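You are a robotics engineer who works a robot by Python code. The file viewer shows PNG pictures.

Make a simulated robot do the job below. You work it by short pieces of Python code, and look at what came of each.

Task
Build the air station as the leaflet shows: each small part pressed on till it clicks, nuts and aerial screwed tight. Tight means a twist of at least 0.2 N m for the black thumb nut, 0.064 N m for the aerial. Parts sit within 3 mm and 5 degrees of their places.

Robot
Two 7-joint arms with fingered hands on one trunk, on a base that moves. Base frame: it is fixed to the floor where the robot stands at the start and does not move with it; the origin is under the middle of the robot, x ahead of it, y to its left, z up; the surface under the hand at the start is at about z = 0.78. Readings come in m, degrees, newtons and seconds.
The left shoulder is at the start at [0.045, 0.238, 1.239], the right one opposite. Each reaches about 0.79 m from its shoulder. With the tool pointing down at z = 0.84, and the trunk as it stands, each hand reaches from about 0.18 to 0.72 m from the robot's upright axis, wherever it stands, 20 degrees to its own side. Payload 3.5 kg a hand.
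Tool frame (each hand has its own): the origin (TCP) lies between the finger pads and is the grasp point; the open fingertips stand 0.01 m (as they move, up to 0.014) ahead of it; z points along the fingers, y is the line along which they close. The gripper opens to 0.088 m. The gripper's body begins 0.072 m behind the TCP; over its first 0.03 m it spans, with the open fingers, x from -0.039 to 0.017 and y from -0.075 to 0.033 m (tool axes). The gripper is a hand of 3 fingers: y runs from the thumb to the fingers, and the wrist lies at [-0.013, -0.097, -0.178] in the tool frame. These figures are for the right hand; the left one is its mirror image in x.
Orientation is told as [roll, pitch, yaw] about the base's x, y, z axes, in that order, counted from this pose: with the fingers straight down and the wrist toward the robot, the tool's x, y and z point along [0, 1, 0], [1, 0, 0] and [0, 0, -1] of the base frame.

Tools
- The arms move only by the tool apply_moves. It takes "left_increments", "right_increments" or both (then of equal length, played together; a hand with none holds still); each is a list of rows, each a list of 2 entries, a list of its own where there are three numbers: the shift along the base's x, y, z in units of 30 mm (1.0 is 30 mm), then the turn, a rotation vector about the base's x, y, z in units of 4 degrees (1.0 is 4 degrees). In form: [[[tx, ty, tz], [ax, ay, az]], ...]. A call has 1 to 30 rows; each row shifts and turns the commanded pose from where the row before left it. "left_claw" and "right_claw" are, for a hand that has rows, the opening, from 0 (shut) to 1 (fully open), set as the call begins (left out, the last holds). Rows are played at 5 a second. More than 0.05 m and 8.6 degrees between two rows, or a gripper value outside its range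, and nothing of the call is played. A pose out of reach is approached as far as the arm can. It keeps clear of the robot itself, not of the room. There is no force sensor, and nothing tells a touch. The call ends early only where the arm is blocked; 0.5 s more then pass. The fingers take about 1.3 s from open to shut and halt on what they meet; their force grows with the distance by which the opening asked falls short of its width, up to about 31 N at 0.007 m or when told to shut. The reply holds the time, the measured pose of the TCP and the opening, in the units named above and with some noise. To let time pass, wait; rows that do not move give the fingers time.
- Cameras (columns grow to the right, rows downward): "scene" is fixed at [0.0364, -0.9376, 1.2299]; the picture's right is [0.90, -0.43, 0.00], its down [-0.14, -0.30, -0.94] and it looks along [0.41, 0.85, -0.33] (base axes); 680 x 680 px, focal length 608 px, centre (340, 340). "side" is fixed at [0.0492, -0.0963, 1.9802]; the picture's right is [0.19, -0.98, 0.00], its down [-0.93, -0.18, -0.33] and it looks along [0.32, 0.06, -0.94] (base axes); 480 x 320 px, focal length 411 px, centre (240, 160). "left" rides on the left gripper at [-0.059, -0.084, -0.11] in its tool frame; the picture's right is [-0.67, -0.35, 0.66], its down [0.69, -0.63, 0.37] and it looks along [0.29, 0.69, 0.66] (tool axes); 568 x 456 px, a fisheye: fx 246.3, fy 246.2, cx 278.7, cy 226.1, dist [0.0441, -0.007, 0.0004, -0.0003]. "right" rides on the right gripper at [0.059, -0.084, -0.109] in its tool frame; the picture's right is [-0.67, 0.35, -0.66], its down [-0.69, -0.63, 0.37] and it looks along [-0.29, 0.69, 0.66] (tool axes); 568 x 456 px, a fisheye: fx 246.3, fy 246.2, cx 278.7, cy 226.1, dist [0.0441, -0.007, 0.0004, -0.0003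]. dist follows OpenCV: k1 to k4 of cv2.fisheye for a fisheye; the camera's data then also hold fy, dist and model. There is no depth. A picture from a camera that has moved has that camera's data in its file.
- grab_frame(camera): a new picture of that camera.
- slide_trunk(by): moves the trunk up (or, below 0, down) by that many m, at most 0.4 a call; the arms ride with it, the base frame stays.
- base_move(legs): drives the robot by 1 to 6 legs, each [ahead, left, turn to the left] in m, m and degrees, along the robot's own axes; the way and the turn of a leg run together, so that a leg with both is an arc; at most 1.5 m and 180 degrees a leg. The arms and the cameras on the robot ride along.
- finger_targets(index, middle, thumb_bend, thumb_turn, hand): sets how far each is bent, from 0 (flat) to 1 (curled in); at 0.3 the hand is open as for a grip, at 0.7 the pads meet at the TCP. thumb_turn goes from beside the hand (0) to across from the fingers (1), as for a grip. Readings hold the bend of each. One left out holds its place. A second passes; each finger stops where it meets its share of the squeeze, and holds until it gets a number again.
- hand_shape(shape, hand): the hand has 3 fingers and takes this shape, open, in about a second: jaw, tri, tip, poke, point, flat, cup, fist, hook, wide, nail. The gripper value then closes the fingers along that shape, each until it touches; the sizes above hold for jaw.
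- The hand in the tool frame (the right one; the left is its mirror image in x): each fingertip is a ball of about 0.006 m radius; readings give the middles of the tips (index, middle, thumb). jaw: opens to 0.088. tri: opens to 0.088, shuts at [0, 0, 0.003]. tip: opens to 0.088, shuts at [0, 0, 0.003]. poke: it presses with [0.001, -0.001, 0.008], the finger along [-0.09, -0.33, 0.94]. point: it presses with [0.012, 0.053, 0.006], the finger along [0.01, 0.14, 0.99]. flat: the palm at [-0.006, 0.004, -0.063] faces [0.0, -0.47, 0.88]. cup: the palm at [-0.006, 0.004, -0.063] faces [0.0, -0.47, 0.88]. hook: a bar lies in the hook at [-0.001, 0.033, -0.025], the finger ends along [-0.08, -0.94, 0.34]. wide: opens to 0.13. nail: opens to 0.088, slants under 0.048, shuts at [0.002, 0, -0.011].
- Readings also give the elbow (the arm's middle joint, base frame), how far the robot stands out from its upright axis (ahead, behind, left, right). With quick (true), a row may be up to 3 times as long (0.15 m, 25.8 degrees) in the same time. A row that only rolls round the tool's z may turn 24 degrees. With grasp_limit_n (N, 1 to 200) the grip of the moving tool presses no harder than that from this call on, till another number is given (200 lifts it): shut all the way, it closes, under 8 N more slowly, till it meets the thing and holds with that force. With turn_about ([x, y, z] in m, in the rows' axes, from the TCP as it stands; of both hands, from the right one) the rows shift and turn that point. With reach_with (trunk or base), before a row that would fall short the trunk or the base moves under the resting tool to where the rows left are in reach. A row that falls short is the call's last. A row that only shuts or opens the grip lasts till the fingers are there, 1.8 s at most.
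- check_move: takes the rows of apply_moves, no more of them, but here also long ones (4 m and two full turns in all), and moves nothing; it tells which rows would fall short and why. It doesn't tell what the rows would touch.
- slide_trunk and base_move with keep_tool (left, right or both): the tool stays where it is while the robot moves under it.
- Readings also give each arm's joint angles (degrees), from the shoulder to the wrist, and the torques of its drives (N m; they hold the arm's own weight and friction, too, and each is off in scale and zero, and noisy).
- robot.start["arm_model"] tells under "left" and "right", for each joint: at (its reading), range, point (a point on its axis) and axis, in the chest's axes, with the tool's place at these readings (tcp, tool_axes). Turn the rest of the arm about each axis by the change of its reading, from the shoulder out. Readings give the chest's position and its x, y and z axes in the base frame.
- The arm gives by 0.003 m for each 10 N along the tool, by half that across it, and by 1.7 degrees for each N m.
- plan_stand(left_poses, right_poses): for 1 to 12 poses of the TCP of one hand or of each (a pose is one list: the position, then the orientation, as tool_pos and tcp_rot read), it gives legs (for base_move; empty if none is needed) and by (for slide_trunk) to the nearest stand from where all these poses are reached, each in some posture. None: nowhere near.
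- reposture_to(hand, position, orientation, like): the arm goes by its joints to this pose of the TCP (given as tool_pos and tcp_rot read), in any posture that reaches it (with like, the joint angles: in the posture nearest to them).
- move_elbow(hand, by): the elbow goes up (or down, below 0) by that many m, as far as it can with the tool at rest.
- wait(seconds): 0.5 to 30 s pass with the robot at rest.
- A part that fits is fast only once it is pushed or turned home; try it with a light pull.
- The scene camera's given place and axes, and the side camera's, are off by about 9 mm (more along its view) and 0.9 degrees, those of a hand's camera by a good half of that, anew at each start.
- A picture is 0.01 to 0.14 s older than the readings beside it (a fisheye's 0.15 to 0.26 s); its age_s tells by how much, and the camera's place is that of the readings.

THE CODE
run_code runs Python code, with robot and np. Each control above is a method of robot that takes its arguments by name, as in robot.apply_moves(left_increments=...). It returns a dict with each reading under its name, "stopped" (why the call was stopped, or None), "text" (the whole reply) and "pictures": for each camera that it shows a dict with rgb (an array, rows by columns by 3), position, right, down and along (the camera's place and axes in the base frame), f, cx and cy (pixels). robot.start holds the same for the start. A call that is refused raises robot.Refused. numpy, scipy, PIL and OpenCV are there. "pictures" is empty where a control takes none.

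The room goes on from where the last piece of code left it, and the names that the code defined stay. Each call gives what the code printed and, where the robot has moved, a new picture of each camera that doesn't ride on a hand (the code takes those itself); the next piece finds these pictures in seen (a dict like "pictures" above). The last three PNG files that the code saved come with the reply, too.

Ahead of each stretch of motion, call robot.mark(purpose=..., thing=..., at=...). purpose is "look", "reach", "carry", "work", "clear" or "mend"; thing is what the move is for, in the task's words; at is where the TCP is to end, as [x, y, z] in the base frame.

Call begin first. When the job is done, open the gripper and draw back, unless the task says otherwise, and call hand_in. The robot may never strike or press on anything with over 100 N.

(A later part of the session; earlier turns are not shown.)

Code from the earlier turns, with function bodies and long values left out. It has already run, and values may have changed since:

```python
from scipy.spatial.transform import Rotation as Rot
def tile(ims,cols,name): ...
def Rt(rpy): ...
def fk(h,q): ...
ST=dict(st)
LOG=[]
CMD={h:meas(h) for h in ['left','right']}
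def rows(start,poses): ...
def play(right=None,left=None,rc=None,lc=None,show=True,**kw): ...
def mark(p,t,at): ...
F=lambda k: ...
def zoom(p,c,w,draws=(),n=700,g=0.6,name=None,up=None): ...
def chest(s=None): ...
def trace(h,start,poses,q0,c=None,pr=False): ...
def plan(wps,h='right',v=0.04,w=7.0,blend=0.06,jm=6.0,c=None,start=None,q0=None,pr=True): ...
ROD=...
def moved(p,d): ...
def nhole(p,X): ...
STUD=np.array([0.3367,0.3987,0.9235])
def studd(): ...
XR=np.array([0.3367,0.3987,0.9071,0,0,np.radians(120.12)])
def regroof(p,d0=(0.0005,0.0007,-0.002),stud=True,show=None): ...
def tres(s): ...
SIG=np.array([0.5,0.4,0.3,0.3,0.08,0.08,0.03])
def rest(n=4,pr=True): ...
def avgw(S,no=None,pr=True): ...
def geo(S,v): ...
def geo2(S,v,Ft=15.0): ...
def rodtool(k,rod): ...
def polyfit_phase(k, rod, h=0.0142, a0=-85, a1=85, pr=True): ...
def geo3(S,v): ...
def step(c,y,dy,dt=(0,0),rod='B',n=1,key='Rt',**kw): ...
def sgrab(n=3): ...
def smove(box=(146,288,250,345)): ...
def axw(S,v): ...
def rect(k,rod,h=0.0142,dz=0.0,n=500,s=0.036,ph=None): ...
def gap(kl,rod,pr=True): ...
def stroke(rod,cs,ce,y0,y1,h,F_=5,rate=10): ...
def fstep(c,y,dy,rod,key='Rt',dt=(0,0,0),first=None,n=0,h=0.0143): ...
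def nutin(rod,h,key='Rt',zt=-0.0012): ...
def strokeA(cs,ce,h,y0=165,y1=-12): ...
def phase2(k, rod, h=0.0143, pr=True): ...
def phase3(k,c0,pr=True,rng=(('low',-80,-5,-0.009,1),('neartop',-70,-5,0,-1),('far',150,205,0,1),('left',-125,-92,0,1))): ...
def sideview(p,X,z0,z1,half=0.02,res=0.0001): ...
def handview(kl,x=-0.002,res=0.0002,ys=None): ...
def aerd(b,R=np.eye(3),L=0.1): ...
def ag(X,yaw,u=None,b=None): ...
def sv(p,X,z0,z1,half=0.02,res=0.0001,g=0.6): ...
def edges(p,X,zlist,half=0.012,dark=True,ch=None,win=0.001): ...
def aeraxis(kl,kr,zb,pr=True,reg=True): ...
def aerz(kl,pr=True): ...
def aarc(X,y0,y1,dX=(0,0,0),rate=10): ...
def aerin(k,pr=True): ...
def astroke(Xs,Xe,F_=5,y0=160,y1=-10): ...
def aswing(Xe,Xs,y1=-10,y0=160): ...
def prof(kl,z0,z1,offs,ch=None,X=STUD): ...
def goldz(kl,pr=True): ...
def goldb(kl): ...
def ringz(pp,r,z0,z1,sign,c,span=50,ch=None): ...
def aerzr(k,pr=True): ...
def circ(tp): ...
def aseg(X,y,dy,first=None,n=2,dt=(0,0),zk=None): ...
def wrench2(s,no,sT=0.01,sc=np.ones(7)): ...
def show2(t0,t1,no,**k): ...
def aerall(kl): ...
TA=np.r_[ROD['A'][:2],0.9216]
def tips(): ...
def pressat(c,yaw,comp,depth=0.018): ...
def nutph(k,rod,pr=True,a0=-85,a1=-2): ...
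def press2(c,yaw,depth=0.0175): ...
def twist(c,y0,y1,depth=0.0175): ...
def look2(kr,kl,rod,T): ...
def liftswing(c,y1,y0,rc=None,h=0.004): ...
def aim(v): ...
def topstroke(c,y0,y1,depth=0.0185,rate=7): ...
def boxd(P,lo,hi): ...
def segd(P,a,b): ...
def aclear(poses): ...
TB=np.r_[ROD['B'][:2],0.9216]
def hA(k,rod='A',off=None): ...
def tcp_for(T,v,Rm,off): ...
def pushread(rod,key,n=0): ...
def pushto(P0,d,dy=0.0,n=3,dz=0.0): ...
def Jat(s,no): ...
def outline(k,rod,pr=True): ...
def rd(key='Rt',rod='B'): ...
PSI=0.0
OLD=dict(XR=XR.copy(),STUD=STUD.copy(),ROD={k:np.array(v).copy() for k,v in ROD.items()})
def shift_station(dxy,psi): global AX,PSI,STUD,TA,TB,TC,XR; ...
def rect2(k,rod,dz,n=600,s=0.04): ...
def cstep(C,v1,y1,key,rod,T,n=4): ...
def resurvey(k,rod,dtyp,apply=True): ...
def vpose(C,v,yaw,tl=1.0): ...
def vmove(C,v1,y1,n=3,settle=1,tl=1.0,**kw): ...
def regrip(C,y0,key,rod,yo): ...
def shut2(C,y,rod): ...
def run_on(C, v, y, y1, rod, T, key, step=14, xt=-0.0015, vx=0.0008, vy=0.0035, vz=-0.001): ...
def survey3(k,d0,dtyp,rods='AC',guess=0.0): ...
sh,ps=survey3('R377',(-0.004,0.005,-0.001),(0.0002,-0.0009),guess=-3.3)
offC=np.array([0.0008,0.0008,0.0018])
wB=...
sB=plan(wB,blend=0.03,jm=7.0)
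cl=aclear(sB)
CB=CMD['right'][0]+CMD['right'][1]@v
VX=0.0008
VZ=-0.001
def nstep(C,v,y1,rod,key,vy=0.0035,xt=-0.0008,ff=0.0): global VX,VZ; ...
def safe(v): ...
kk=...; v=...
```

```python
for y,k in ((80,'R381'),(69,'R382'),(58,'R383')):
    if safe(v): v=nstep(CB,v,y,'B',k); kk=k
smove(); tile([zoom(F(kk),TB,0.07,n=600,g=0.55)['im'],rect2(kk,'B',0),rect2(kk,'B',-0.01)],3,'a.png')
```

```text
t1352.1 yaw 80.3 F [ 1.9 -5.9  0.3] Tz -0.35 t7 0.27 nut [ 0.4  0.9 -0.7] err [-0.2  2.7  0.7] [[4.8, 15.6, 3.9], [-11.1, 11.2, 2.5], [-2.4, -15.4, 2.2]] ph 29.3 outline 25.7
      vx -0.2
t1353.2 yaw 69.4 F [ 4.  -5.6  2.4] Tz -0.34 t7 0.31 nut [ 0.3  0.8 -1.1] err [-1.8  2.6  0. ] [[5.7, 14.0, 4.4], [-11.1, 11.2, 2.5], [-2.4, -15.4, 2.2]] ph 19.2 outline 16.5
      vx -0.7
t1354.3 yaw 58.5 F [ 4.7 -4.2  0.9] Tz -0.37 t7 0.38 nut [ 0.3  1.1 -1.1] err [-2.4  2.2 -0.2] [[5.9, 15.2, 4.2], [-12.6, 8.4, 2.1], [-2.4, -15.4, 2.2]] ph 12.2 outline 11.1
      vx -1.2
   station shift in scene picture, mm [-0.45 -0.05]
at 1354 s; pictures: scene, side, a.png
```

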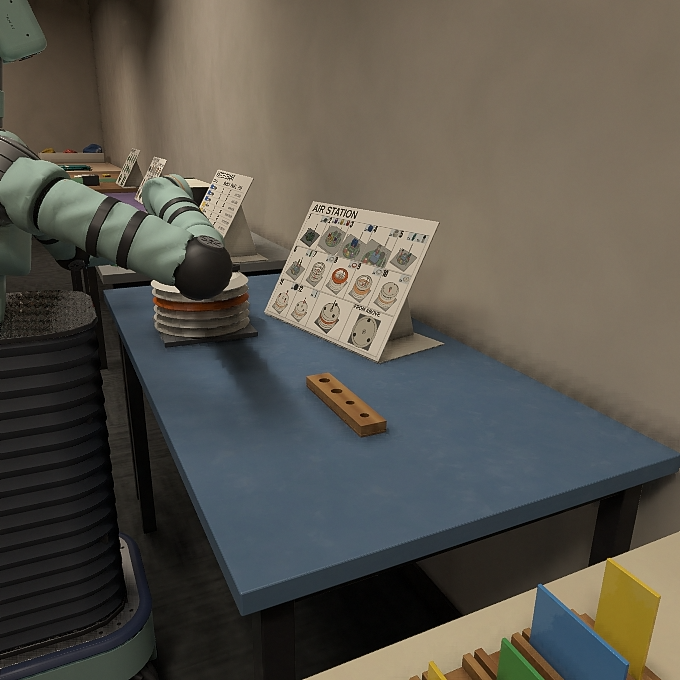

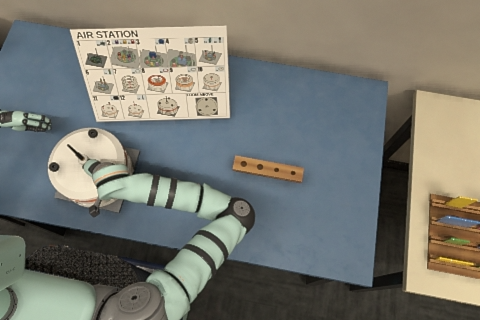

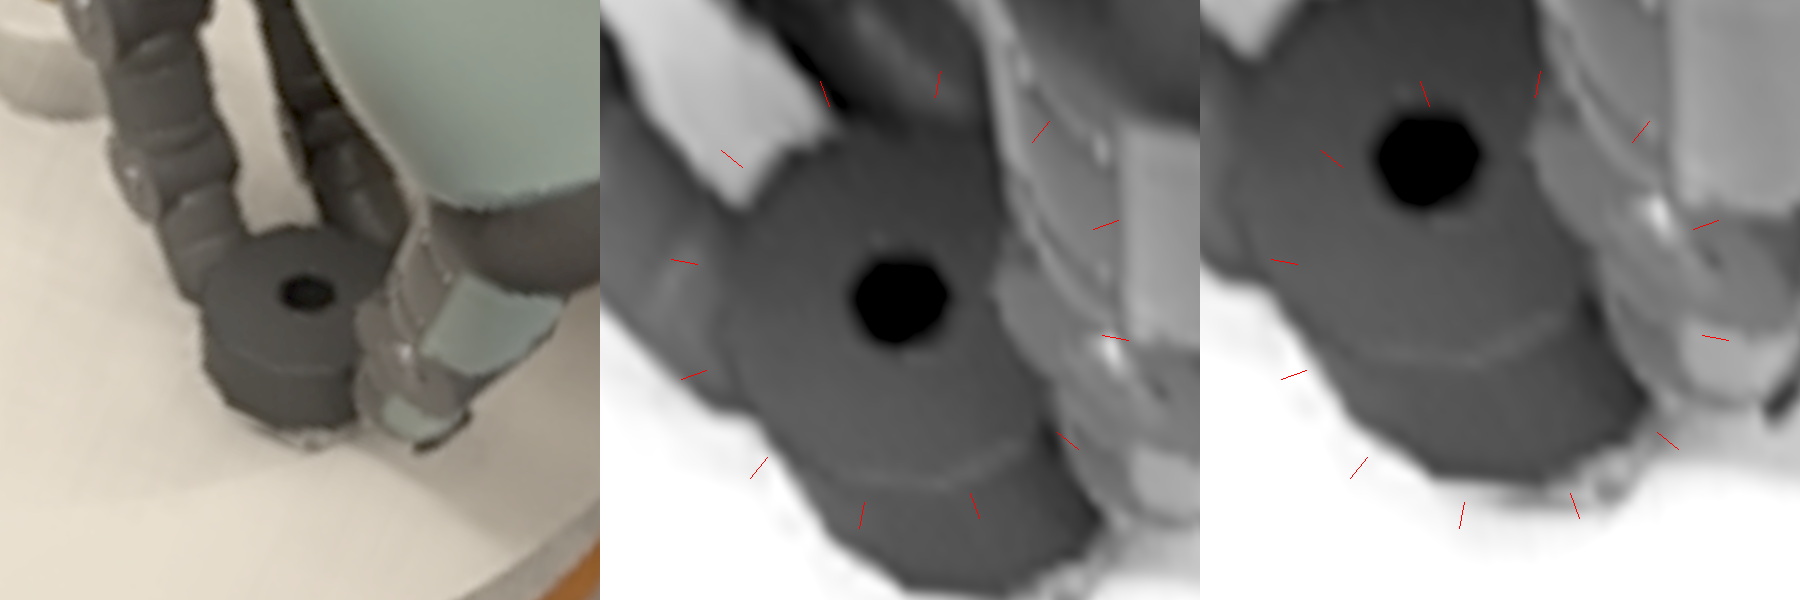

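```python
import inspect
SREF=sgrab()
mark('clear','black thumb nut',vpose(CB,(-0.001,-0.001,0.018),59)[0])
vmove(CB,(-0.001,-0.001,-0.001),59,n=2,settle=1,rc=0.38)
vmove(CB,(-0.001,-0.001,0.018),59,n=3,settle=0)
v,f=rd('R384','B'); outline('R384','B'); smove()
offC=np.array([0.0008,0.0008,0.0018])
for y in (100,90,80,75,70,60,40,20,10,0,-10):
    print(y,aclear([vpose(TA+offC,(-0.0005,-0.001,-0.001),y),vpose(TA+offC,(-0.0005,-0.001,0.009),y)]))
```

```text
t1356.3 yaw 58.6 F [0.2 1.2 1. ] Tz 0.01 t7 -0.00 nut [-1.8 -1.4 16.3] err [0.2 0.7 0.9] [[5.4, 22.4, 2.9], [-8.9, 22.0, 3.3], [0.3, -23.0, 2.6]] ph 15.4 outline 11.9
R384 n 180 phase 11.9 rest [ 1.06 -0.51 12.87 10.46] rms 0.17
   station shift in scene picture, mm [0.08 0.1 ]
100 [-11  -4]
90 [-7 -4]
80 [-1  4]
75 [2 7]
70 [ 6 11]
60 [14 18]
40 [31 34]
20 [37 37]
10 [34 34]
0 [29 29]
-10 [27 27]
at 1356 s; pictures: scene, side
```

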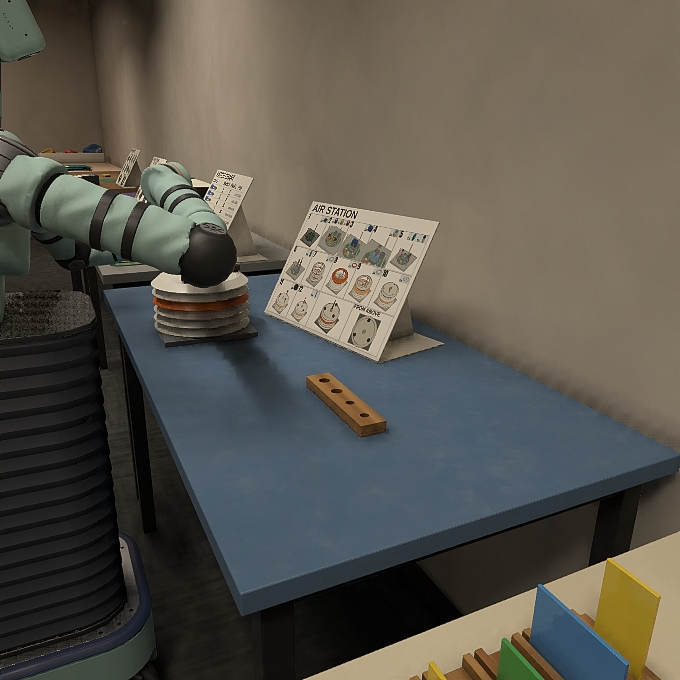

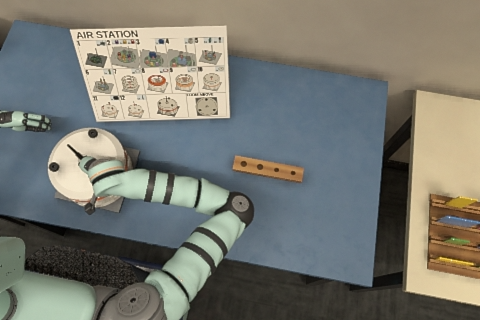

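```python
yA=72
goal=vpose(TA+offC,(-0.0005,-0.001,0.009),yA)
def P_(p,y): return (np.array(p,float),vpose(np.zeros(3),(0,0,0),y)[1])
for via in ([P_((0.262,0.35,0.95),55),P_((0.252,0.42,0.955),50),P_((0.295,0.46,0.95),60)],[P_((0.265,0.35,0.95),55),P_((0.258,0.41,0.955),52),P_((0.298,0.46,0.948),64)]):
    s=plan(via+[goal],blend=0.03); print(aclear(s))
```

```text
rows 18 q2 max 41 q range [66, 17, -63, 106, 74, -105, 46] [77, 41, -55, 134, 79, -83, 93] end [74, 18, -59, 106, 78, -83, 46] ikerr 0.0001 elbow z min 1.03 end el [0.28 0.08 1.03]
[10 11 12 17 26 35 38 41 45 45 42 39 34 29 23 16 11  9]
rows 16 q2 max 41 q range [66, 18, -62, 106, 75, -103, 46] [76, 41, -55, 134, 79, -83, 88] end [74, 18, -59, 106, 78, -83, 46] ikerr 0.0001 elbow z min 1.03 end el [0.28 0.08 1.03]
[10 10 11 16 26 31 33 37 38 37 34 30 24 17 12  9]
at 1356 s; pictures: none, as the robot has not moved
```

```python
mark('reach','black thumb nut',goal[0])
play(right=s+[s[-1]],rc=0.38)
v,f=rd('R385','A'); outline('R385','A'); smove()
CA=CMD['right'][0]+CMD['right'][1]@v; print(CA, CA-TA)
from PIL import Image
Image.fromarray(F('R385')['rgb']).resize((1136,912)).save('/tmp/a.png')
```

```text
t1359.8 right [0.3078 0.4626 0.9311] [ 0.4 -2.8 71.8] err mm [-1.2  1.6 -1.3] w 0.0341 q [74, 18, -60, 106, 78, -82, 47] el [0.28, 0.08, 1.03]
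t1359.8 yaw 71.8 F [ 0.1 -0.5 -0.2] Tz 0.01 t7 -0.01 nut [-2.1 -1.9  9.5] err [1.6 1.1 1.4] [[5.4, 22.4, 2.9], [-8.9, 22.0, 3.3], [0.3, -23.0, 2.6]] ph 4.3 outline 29.0
R385 n 145 phase 29.0 rest [ 0.05 -0.25 12.86 10.23] rms 0.15
   station shift in scene picture, mm [0.73 0.48]
[0.3106 0.459  0.9228] [ 0.0021 -0.0005  0.0012]
at 1360 s; pictures: scene, side, a.png
```

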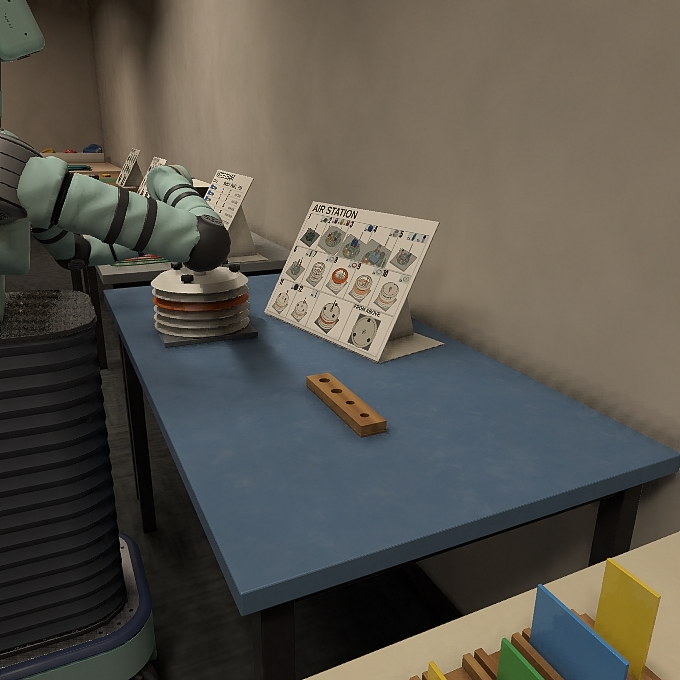

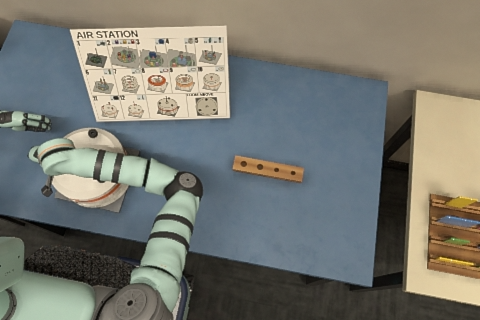

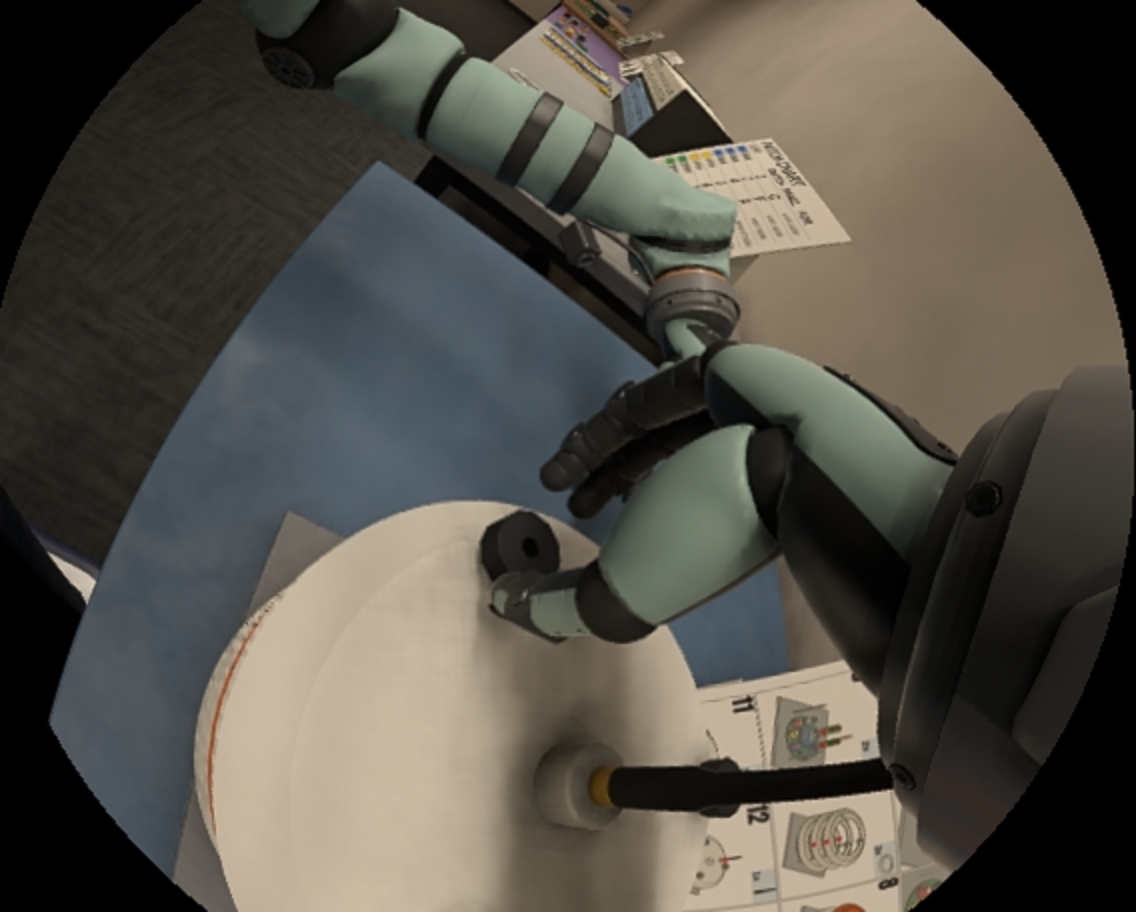

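```python
SREF=sgrab()
mark('reach','black thumb nut',vpose(CA,(-0.0003,-0.0012,-0.0012),yA)[0])
vmove(CA,(-0.0003,-0.0012,-0.0012),yA,n=3,settle=0)
v,f=shut2(CA,yA,'A'); VX=0.0008; VZ=-0.001
print(safe(v)); smove()
```

```text
t1364.0 yaw 60.1 F [-2.2 -7.9 -3.1] Tz -0.10 t7 -0.05 nut [ 0.9  0.1 -2. ] err [1.4 1.6 2.1] [[7.1, 14.6, 3.7], [-11.5, 7.6, 3.2], [-2.4, -15.7, 1.1]] ph 1.7 outline 29.6
True
   station shift in scene picture, mm [-0.11 -0.11]
at 1364 s; pictures: scene, side
```

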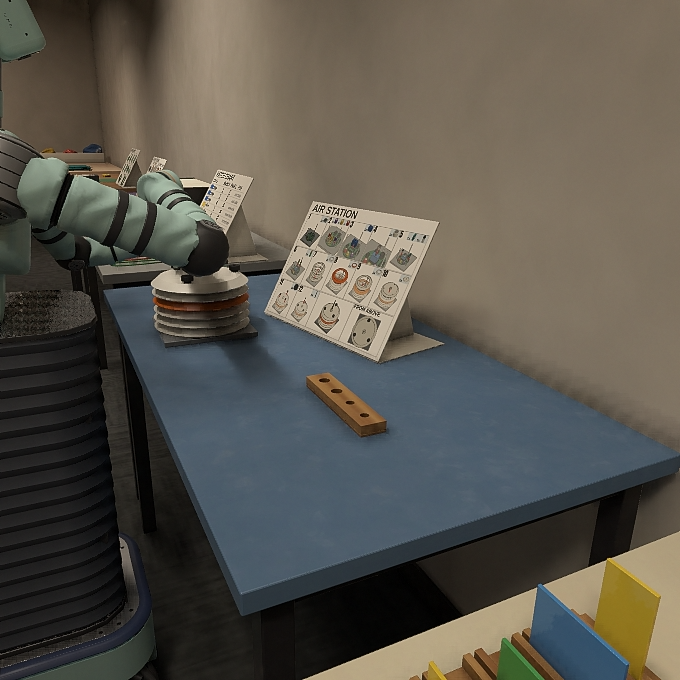

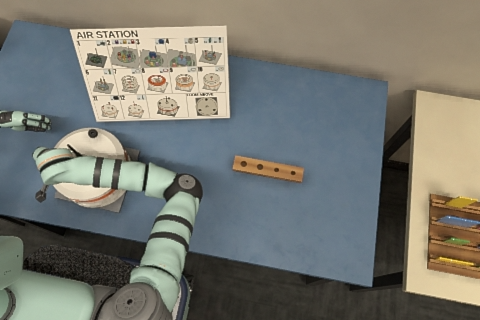

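```python
v=nstep(CA,v,49,'A','R386')
if safe(v): v=nstep(CA,v,38,'A','R387')
smove()
```

```text
t1365.6 yaw 48.9 F [ 1.1 -3.8 -1.6] Tz -0.04 t7 0.04 nut [ 0.5  0.8 -1.9] err [0.4 1.2 2.4] [[7.1, 14.6, 3.7], [-11.2, 7.9, 2.9], [-3.5, -14.9, 1.3]] ph 0.3 outline 26.9
      vx 0.0
t1366.8 yaw 38.0 F [ 4.6 -1.4  0.1] Tz -0.12 t7 0.22 nut [ 1.6 -0.3 -2.9] err [-0.7  0.8  2.5] [[7.1, 14.6, 3.7], [-11.2, 7.9, 2.9], [-2.8, -15.6, 1.8]] ph 18.9 outline 17.0
      vx -0.6
   station shift in scene picture, mm [-0.29 -0.15]
at 1367 s; pictures: scene, side
```

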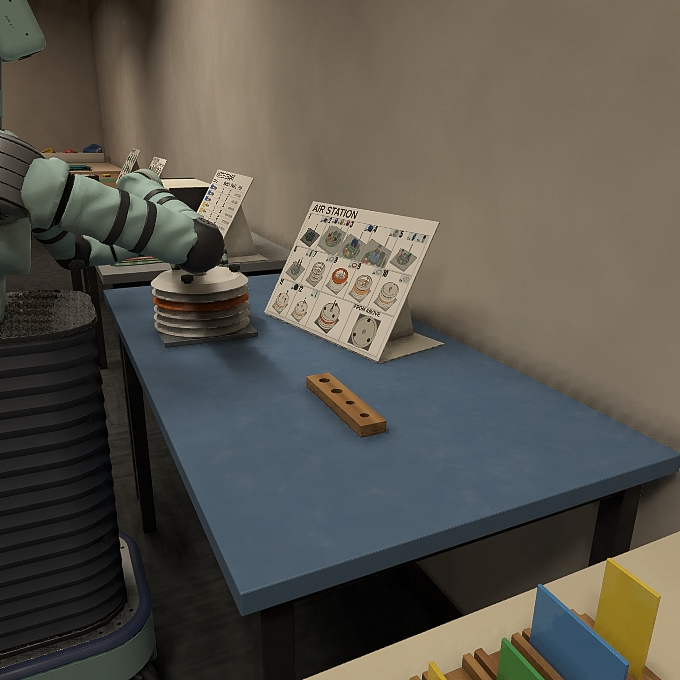

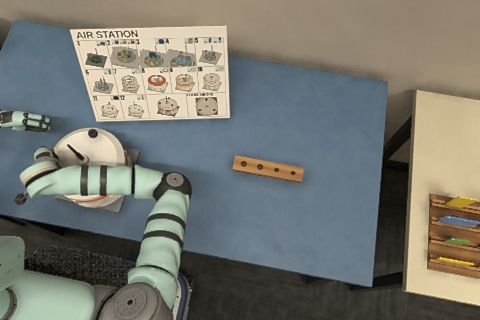

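```python
v=nstep(CA,v,28,'A','R388')
print(safe(v)); smove()
```

```text
t1367.8 yaw 28.2 F [10.3 -0.2  0.8] Tz -0.12 t7 0.41 nut [ 1.3 -0.  -2. ] err [-2.3  1.   1.8] [[6.2, 13.7, 3.8], [-11.2, 7.9, 2.9], [-1.7, -16.1, 1.8]] ph 8.0 outline 5.3
      vx -1.7
True
   station shift in scene picture, mm [-0.44 -0.2 ]
at 1368 s; pictures: scene, side
```

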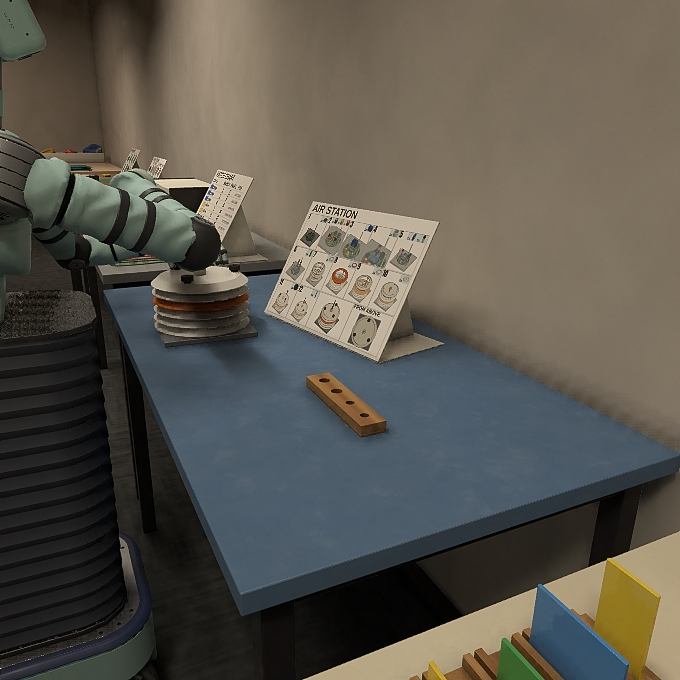

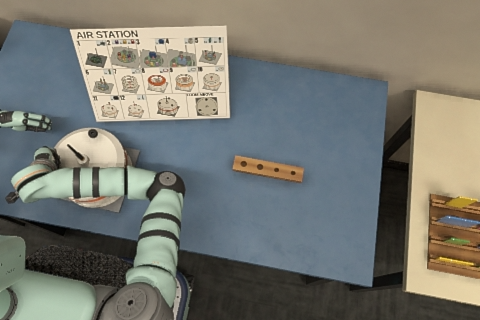

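```python
def nstep2(C,y1,rod,key,vx,vy=0.0035,vz=None):
    vz=VZ if vz is None else vz
    mark('work','black thumb nut',vpose(C,(-0.001,0,-0.0012),y1)[0]); vmove(C,(vx,vy,vz),y1,n=4); v,f=rd(key,rod); return v
print(VZ)
v=nstep2(CA,18,'A','R389',-0.0013)
print(safe(v),ST['right_joint angles']); smove()
```

```text
-2.5351649848724266e-05
t1369.0 yaw 18.2 F [11.2 -0.6  1.9] Tz -0.10 t7 0.40 nut [ 1.3 -0.  -2.1] err [-2.6  0.9  1.8] [[6.2, 13.7, 3.8], [-11.2, 7.9, 2.9], [-1.7, -16.1, 1.8]] ph 29.6 outline 28.1
True [76.3, 6.3, -66.3, 106.9, 72.5, -128.0, 125.4]
   station shift in scene picture, mm [-0.58 -0.31]
at 1369 s; pictures: scene, side
```

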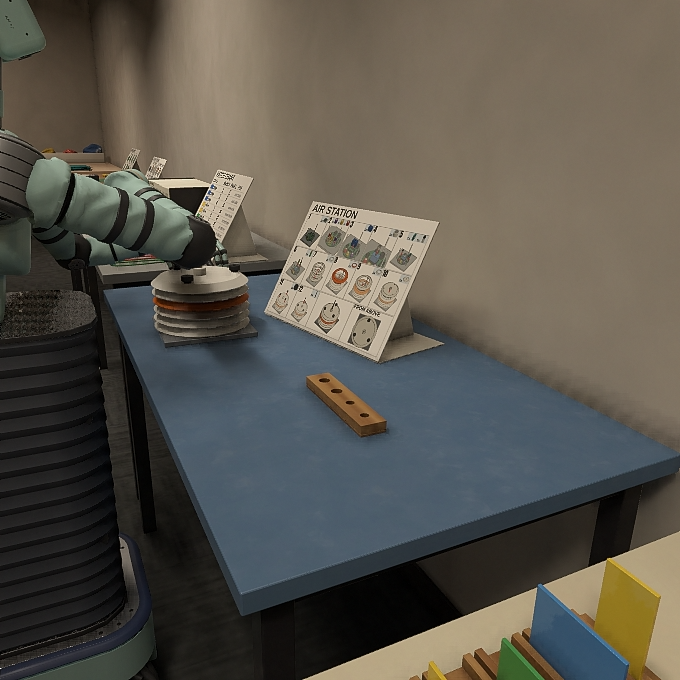

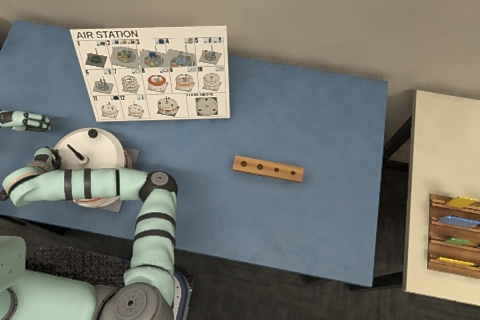

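```python
print([ (j['range']) for j in robot.start['arm_model']['right']['joints']] if 'joints' in robot.start['arm_model']['right'] else robot.start['arm_model']['right'])
s=[vpose(CA,(-0.001,0.0035,VZ),y) for y in (13,8,3,-2,-7)]
print(robot.check_move(right_increments=rows(CMD['right'],s))['text'][:600])
Q,E=trace('right',CMD['right'],s,ST['right_joint angles'],None); print(Q.round(0)); print(E.round(3))
for s_ in LOG[-6:]:
    if 'right_joint torques' in s_: print(s_['time'],tres(s_).round(2), wrench2(s_,np.array([0.0013,0,0.003]))[0].round(2), wrench2(s_,np.array([0.0013,0,0.003]))[1].round(2))
print(SIG)
c=chest(LOG[-1]); p,Rc,pts,axs=fk('right',ST['right_joint angles']); J=np.hstack([np.cross(axs,p-pts)@Rc,axs@Rc]); print(J.round(3))
```

```text
{'at': [-18.8, 83.02, 51.17, 124.74, 117.9, -101.29, 56.67], 'range': [[-66.0, 170.0], [-23.0, 147.0], [-147.0, 147.0], [2.0, 144.0], [-164.0, 164.0], [-164.0, 164.0], [-172.0, 172.0]], 'point': [[0.0379, -0.1723, 0.0012], [0.0315, -0.2394, 0.0022], [0.0196, -0.3285, -0.0068], [0.0155, -0.5411, -0.0122], [0.0946, -0.5283, 0.0406], [0.2404, -0.4454, 0.1388], [0.2762, -0.4454, 0.097]], 'axis': [[-0.0005, -0.9552, 0.2961], [-0.9472, 0.0954, 0.3063], [-0.1318, -0.9862, -0.1002], [-0.5544, -0.0105, 0.8322], [0.7504, 0.4261, 0.5053], [0.8754, -0.4749, 0.0903], [0.6497, -0.0002, -0.7602]], 'slides': [False, False, False, False, False, False, False], 'tcp': [0.3481, -0.4328, -0.0327], 'tool_axes': [[-0.0009, 1.0, -0.001], [0.9981, 0.001, 0.0614], [0.0614, -0.001, -0.9981]]}
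every row is in reach
right fingertips at the last pose, as now bent (base frame): [[0.321, 0.464, 0.918], [0.313, 0.448, 0.919], [0.29, 0.46, 0.919]]
[[  76.    6.  -66.  107.   72. -128.  125.]
 [  77.    4.  -66.  105.   76. -134.  133.]
 [  78.    3.  -66.  103.   80. -139.  142.]
 [  79.    1.  -67.  101.   84. -145.  150.]
 [  81.    0.  -68.   99.   90. -149.  159.]
 [  87.    0.  -72.   97.   96. -148.  168.]]
[[0.    0.27  0.151 1.028]
 [0.    0.268 0.16  1.03 ]
 [0.    0.267 0.169 1.034]
 [0.    0.269 0.177 1.045]
 [0.    0.275 0.184 1.069]]
1362.6 [-0.22  0.18 -0.2   0.18  0.08 -0.34 -0.03] [-0.5  -2.38  0.19 -0.   -0.    0.  ] [ 0.02 -0.47  0.    0.15 -0.03 -0.06  0.  ]
1364.0 [-0.76  1.36 -0.04  0.78  0.27 -0.86 -0.05] [-2.06 -8.07  2.62 -0.   -0.   -0.1 ] [-0.49 -0.65 -0.04  0.37 -0.06 -0.08  0.  ]
1365.6 [-0.61 -0.41 -0.08  1.04  0.58  0.18  0.04] [-3.41 -2.2   1.35  0.    0.   -0.05] [-0.41  0.19  0.17 -0.03  0.01  0.02 -0.  ]
1366.8 [-0.07 -1.94 -0.34  1.17  0.67  0.93  0.22] [-3.92  2.79 -0.23  0.    0.   -0.12] [ 0.2   0.49  0.09 -0.07  0.02  0.05 -0.  ]
1367.8 [ 0.62 -3.86 -0.16  1.96  0.73  1.99  0.41] [-5.02  9.04 -0.84  0.    0.   -0.12] [ 0.57  1.2   0.08  0.09  0.02  0.12 -0.  ]
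1369.0 [ 0.46 -3.99  0.18  1.47  0.62  2.03  0.4 ] [-3.97 10.52 -1.97  0.    0.   -0.1 ] [ 0.49  1.14  0.44 -0.06  0.05  0.13 -0.01]
[0.5  0.4  0.3  0.3  0.08 0.08 0.03]
[[ 0.062  0.159 -0.316 -0.921 -0.244 -0.303]
 [-0.461  0.263  0.072 -0.15  -0.498  0.854]
 [ 0.029  0.169 -0.299 -0.179  0.863  0.472]
 [ 0.157 -0.225 -0.155 -0.254  0.423 -0.87 ]
 [ 0.029 -0.174  0.093  0.962  0.013 -0.274]
 [ 0.156 -0.09   0.038  0.502  0.865 -0.025]
 [ 0.03   0.01  -0.008 -0.     0.602  0.799]]
at 1369 s; pictures: scene, side
```

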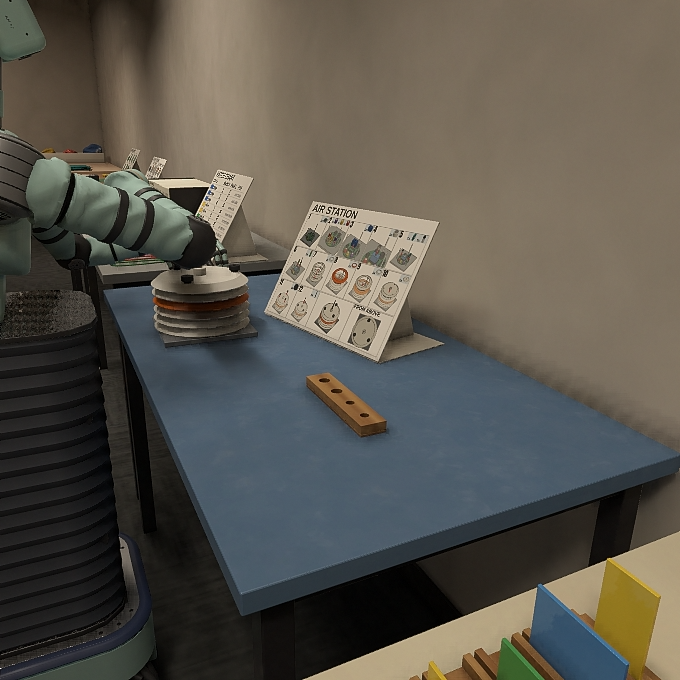

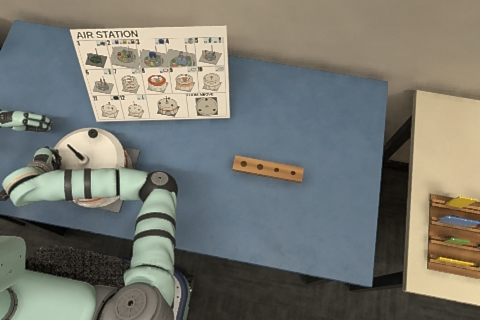

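```python
v=nstep2(CA,9,'A','R390',-0.0005)
print(safe(v),ST['right_joint angles']); smove()
```

```text
t1370.0 yaw 9.2 F [14.5 -1.5  3.8] Tz -0.09 t7 0.46 nut [ 1.5  0.1 -2.2] err [-3.1  1.6  2.3] [[6.2, 13.7, 3.8], [-11.2, 7.9, 2.9], [-1.2, -16.5, 1.6]] ph 20.4 outline 20.1
True [80.6, 4.9, -68.9, 104.5, 80.4, -135.3, 141.3]
   station shift in scene picture, mm [-0.53 -0.36]
at 1370 s; pictures: scene, side
```

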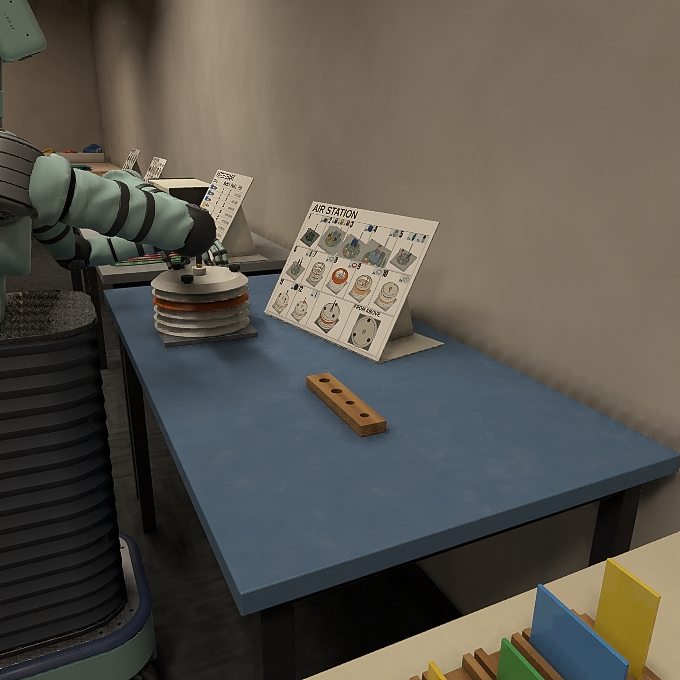

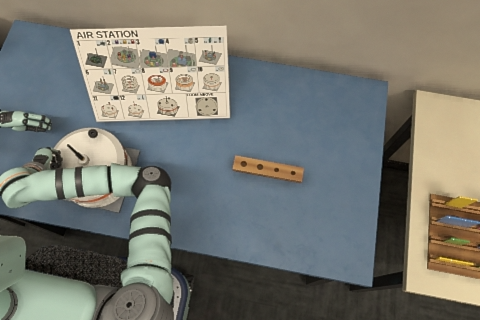

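```python
v=nstep2(CA,2,'A','R391',0.0016)
print(safe(v),ST['right_joint angles']); smove()
print(tres(LOG[-1]).round(2), wrench2(LOG[-1],np.array([0.0013,0,0.003]))[1].round(2))
```

```text
t1371.2 yaw 1.6 F [13.7 -2.8  2.9] Tz 0.24 t7 0.17 nut [ 4.7 -1.3 -2.9] err [-3.4  1.   3.1] [[6.2, 13.7, 3.8], [-9.9, 6.6, 2.2], [-5.4, -14.1, 1.3]] ph 20.6 outline 18.9
False [87.6, 5.0, -73.7, 102.0, 88.2, -135.7, 154.1]
   station shift in scene picture, mm [-0.37 -0.37]
[ 0.88 -4.11  1.44  1.73  0.05  2.07  0.17] [ 0.76  1.93  0.59  0.01  0.01  0.25 -0.02]
at 1371 s; pictures: scene, side
```

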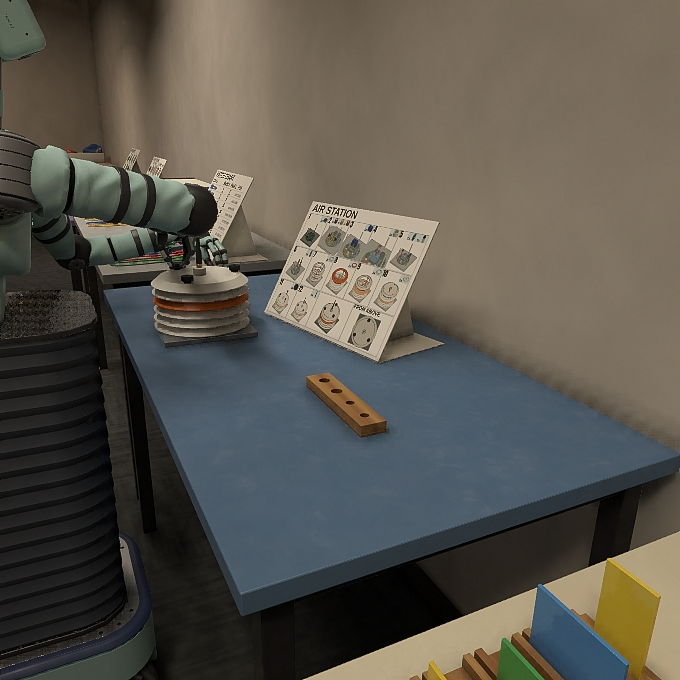

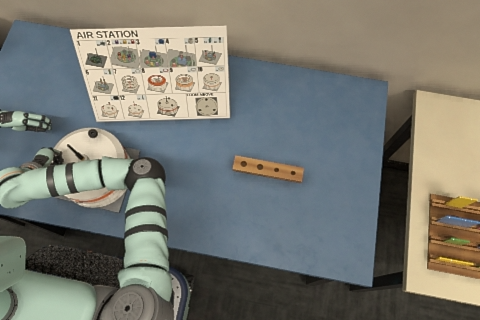

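```python
mark('reach','black thumb nut',vpose(CA,(-0.001,-0.001,-0.001),72)[0])
vmove(CA,(0.0005,0.001,-0.0003),2.5,n=2,settle=0,rc=0.38)
vmove(CA,(-0.001,-0.001,-0.0002),72,n=11,settle=2); v,f=rd('R392','A'); outline('R392','A'); smove()
CA2=CMD['right'][0]+CMD['right'][1]@v; print(CA,CA2,ST['right_joint angles'])
```

```text
t1374.9 yaw 71.7 F [-0.5 -1.1 -0.9] Tz -0.01 t7 -0.01 nut [-0.5 -0.8 -1.1] err [0.9 0.1 1.2] [[4.6, 22.0, 2.6], [-10.4, 23.2, 3.3], [-0.3, -22.3, 1.3]] ph 19.3 outline 17.6
R392 n 122 phase 17.6 rest [ 0.8  -0.11 13.05  9.93] rms 0.15
   station shift in scene picture, mm [0.03 0.01]
[0.3106 0.459  0.9228] [0.3101 0.4593 0.9238] [77.8, 20.5, -65.0, 105.8, 76.8, -75.4, 47.8]
at 1375 s; pictures: scene, side
```

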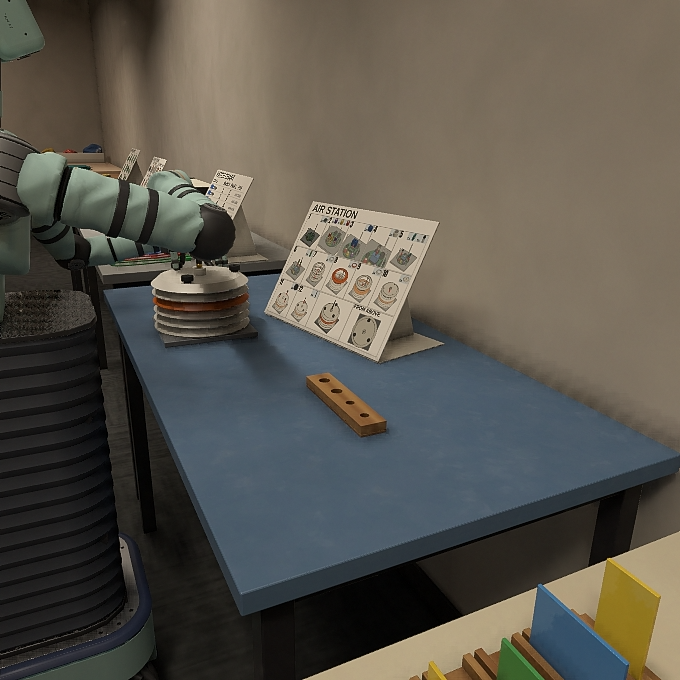

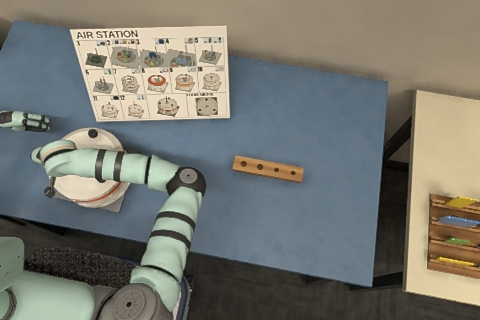

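```python
CA3=np.r_[CA[:2],0.9233]+CMD['right'][1]@np.array([0.001,0,0])
v,f=shut2(CA3,yA,'A'); VX=0.0003; VZ=-0.001
if safe(v): v=nstep(CA3,v,50,'A','R393',xt=-0.0003)
print(safe(v)); smove()
```

```text
t1378.1 yaw 59.6 F [-2.8 -8.  -1.6] Tz -0.14 t7 -0.04 nut [-0.6  1.5 -1. ] err [1.1 0.5 1. ] [[6.6, 13.9, 2.7], [-9.9, 13.3, 2.7], [-2.2, -15.9, 1.6]] ph 19.4 outline 17.0
t1379.2 yaw 49.9 F [-1.  -6.6  0.1] Tz -0.06 t7 -0.05 nut [ 0.   1.3 -2.3] err [-0.3  1.8  1.6] [[6.2, 15.0, 3.6], [-10.3, 10.8, 2.9], [-2.9, -15.1, 0.8]] ph 22.7 outline 18.1
      vx 0.5
True
   station shift in scene picture, mm [-0.06 -0.09]
at 1379 s; pictures: scene, side
```

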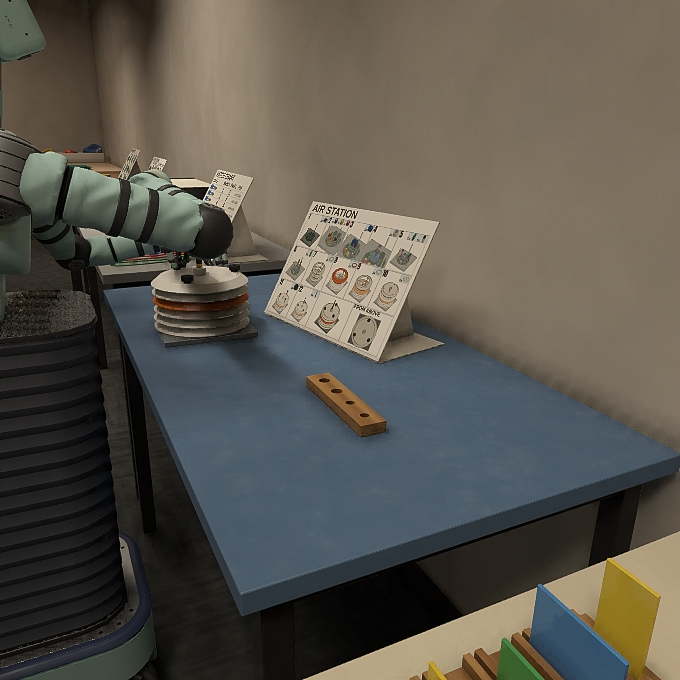

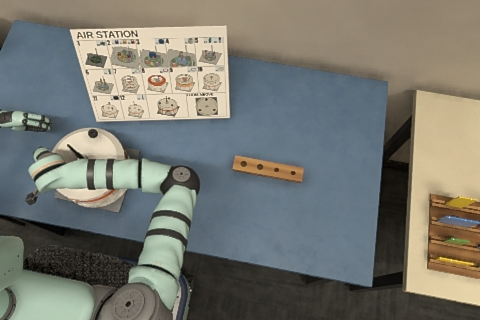

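```python
v=nstep(CA3,v,40,'A','R394',xt=-0.0003)
print(safe(v)); smove()
print(tres(LOG[-1]).round(2), wrench2(LOG[-1],np.array([0.0,0,0.003]))[1].round(2))
```

```text
t1380.4 yaw 40.2 F [ 3.8 -4.   0.6] Tz -0.14 t7 0.18 nut [ 0.5  0.3 -3.1] err [-0.2  2.1  2. ] [[6.3, 14.6, 3.1], [-10.3, 10.8, 2.9], [-5.5, -15.2, 0.9]] ph 21.3 outline 18.3
      vx 0.3
True
   station shift in scene picture, mm [-0.13 -0.09]
[-0.83 -1.55 -0.92  1.6   1.03  0.84  0.18] [ 0.1   0.64  0.02  0.02  0.01  0.07 -0.  ]
at 1380 s; pictures: scene, side
```

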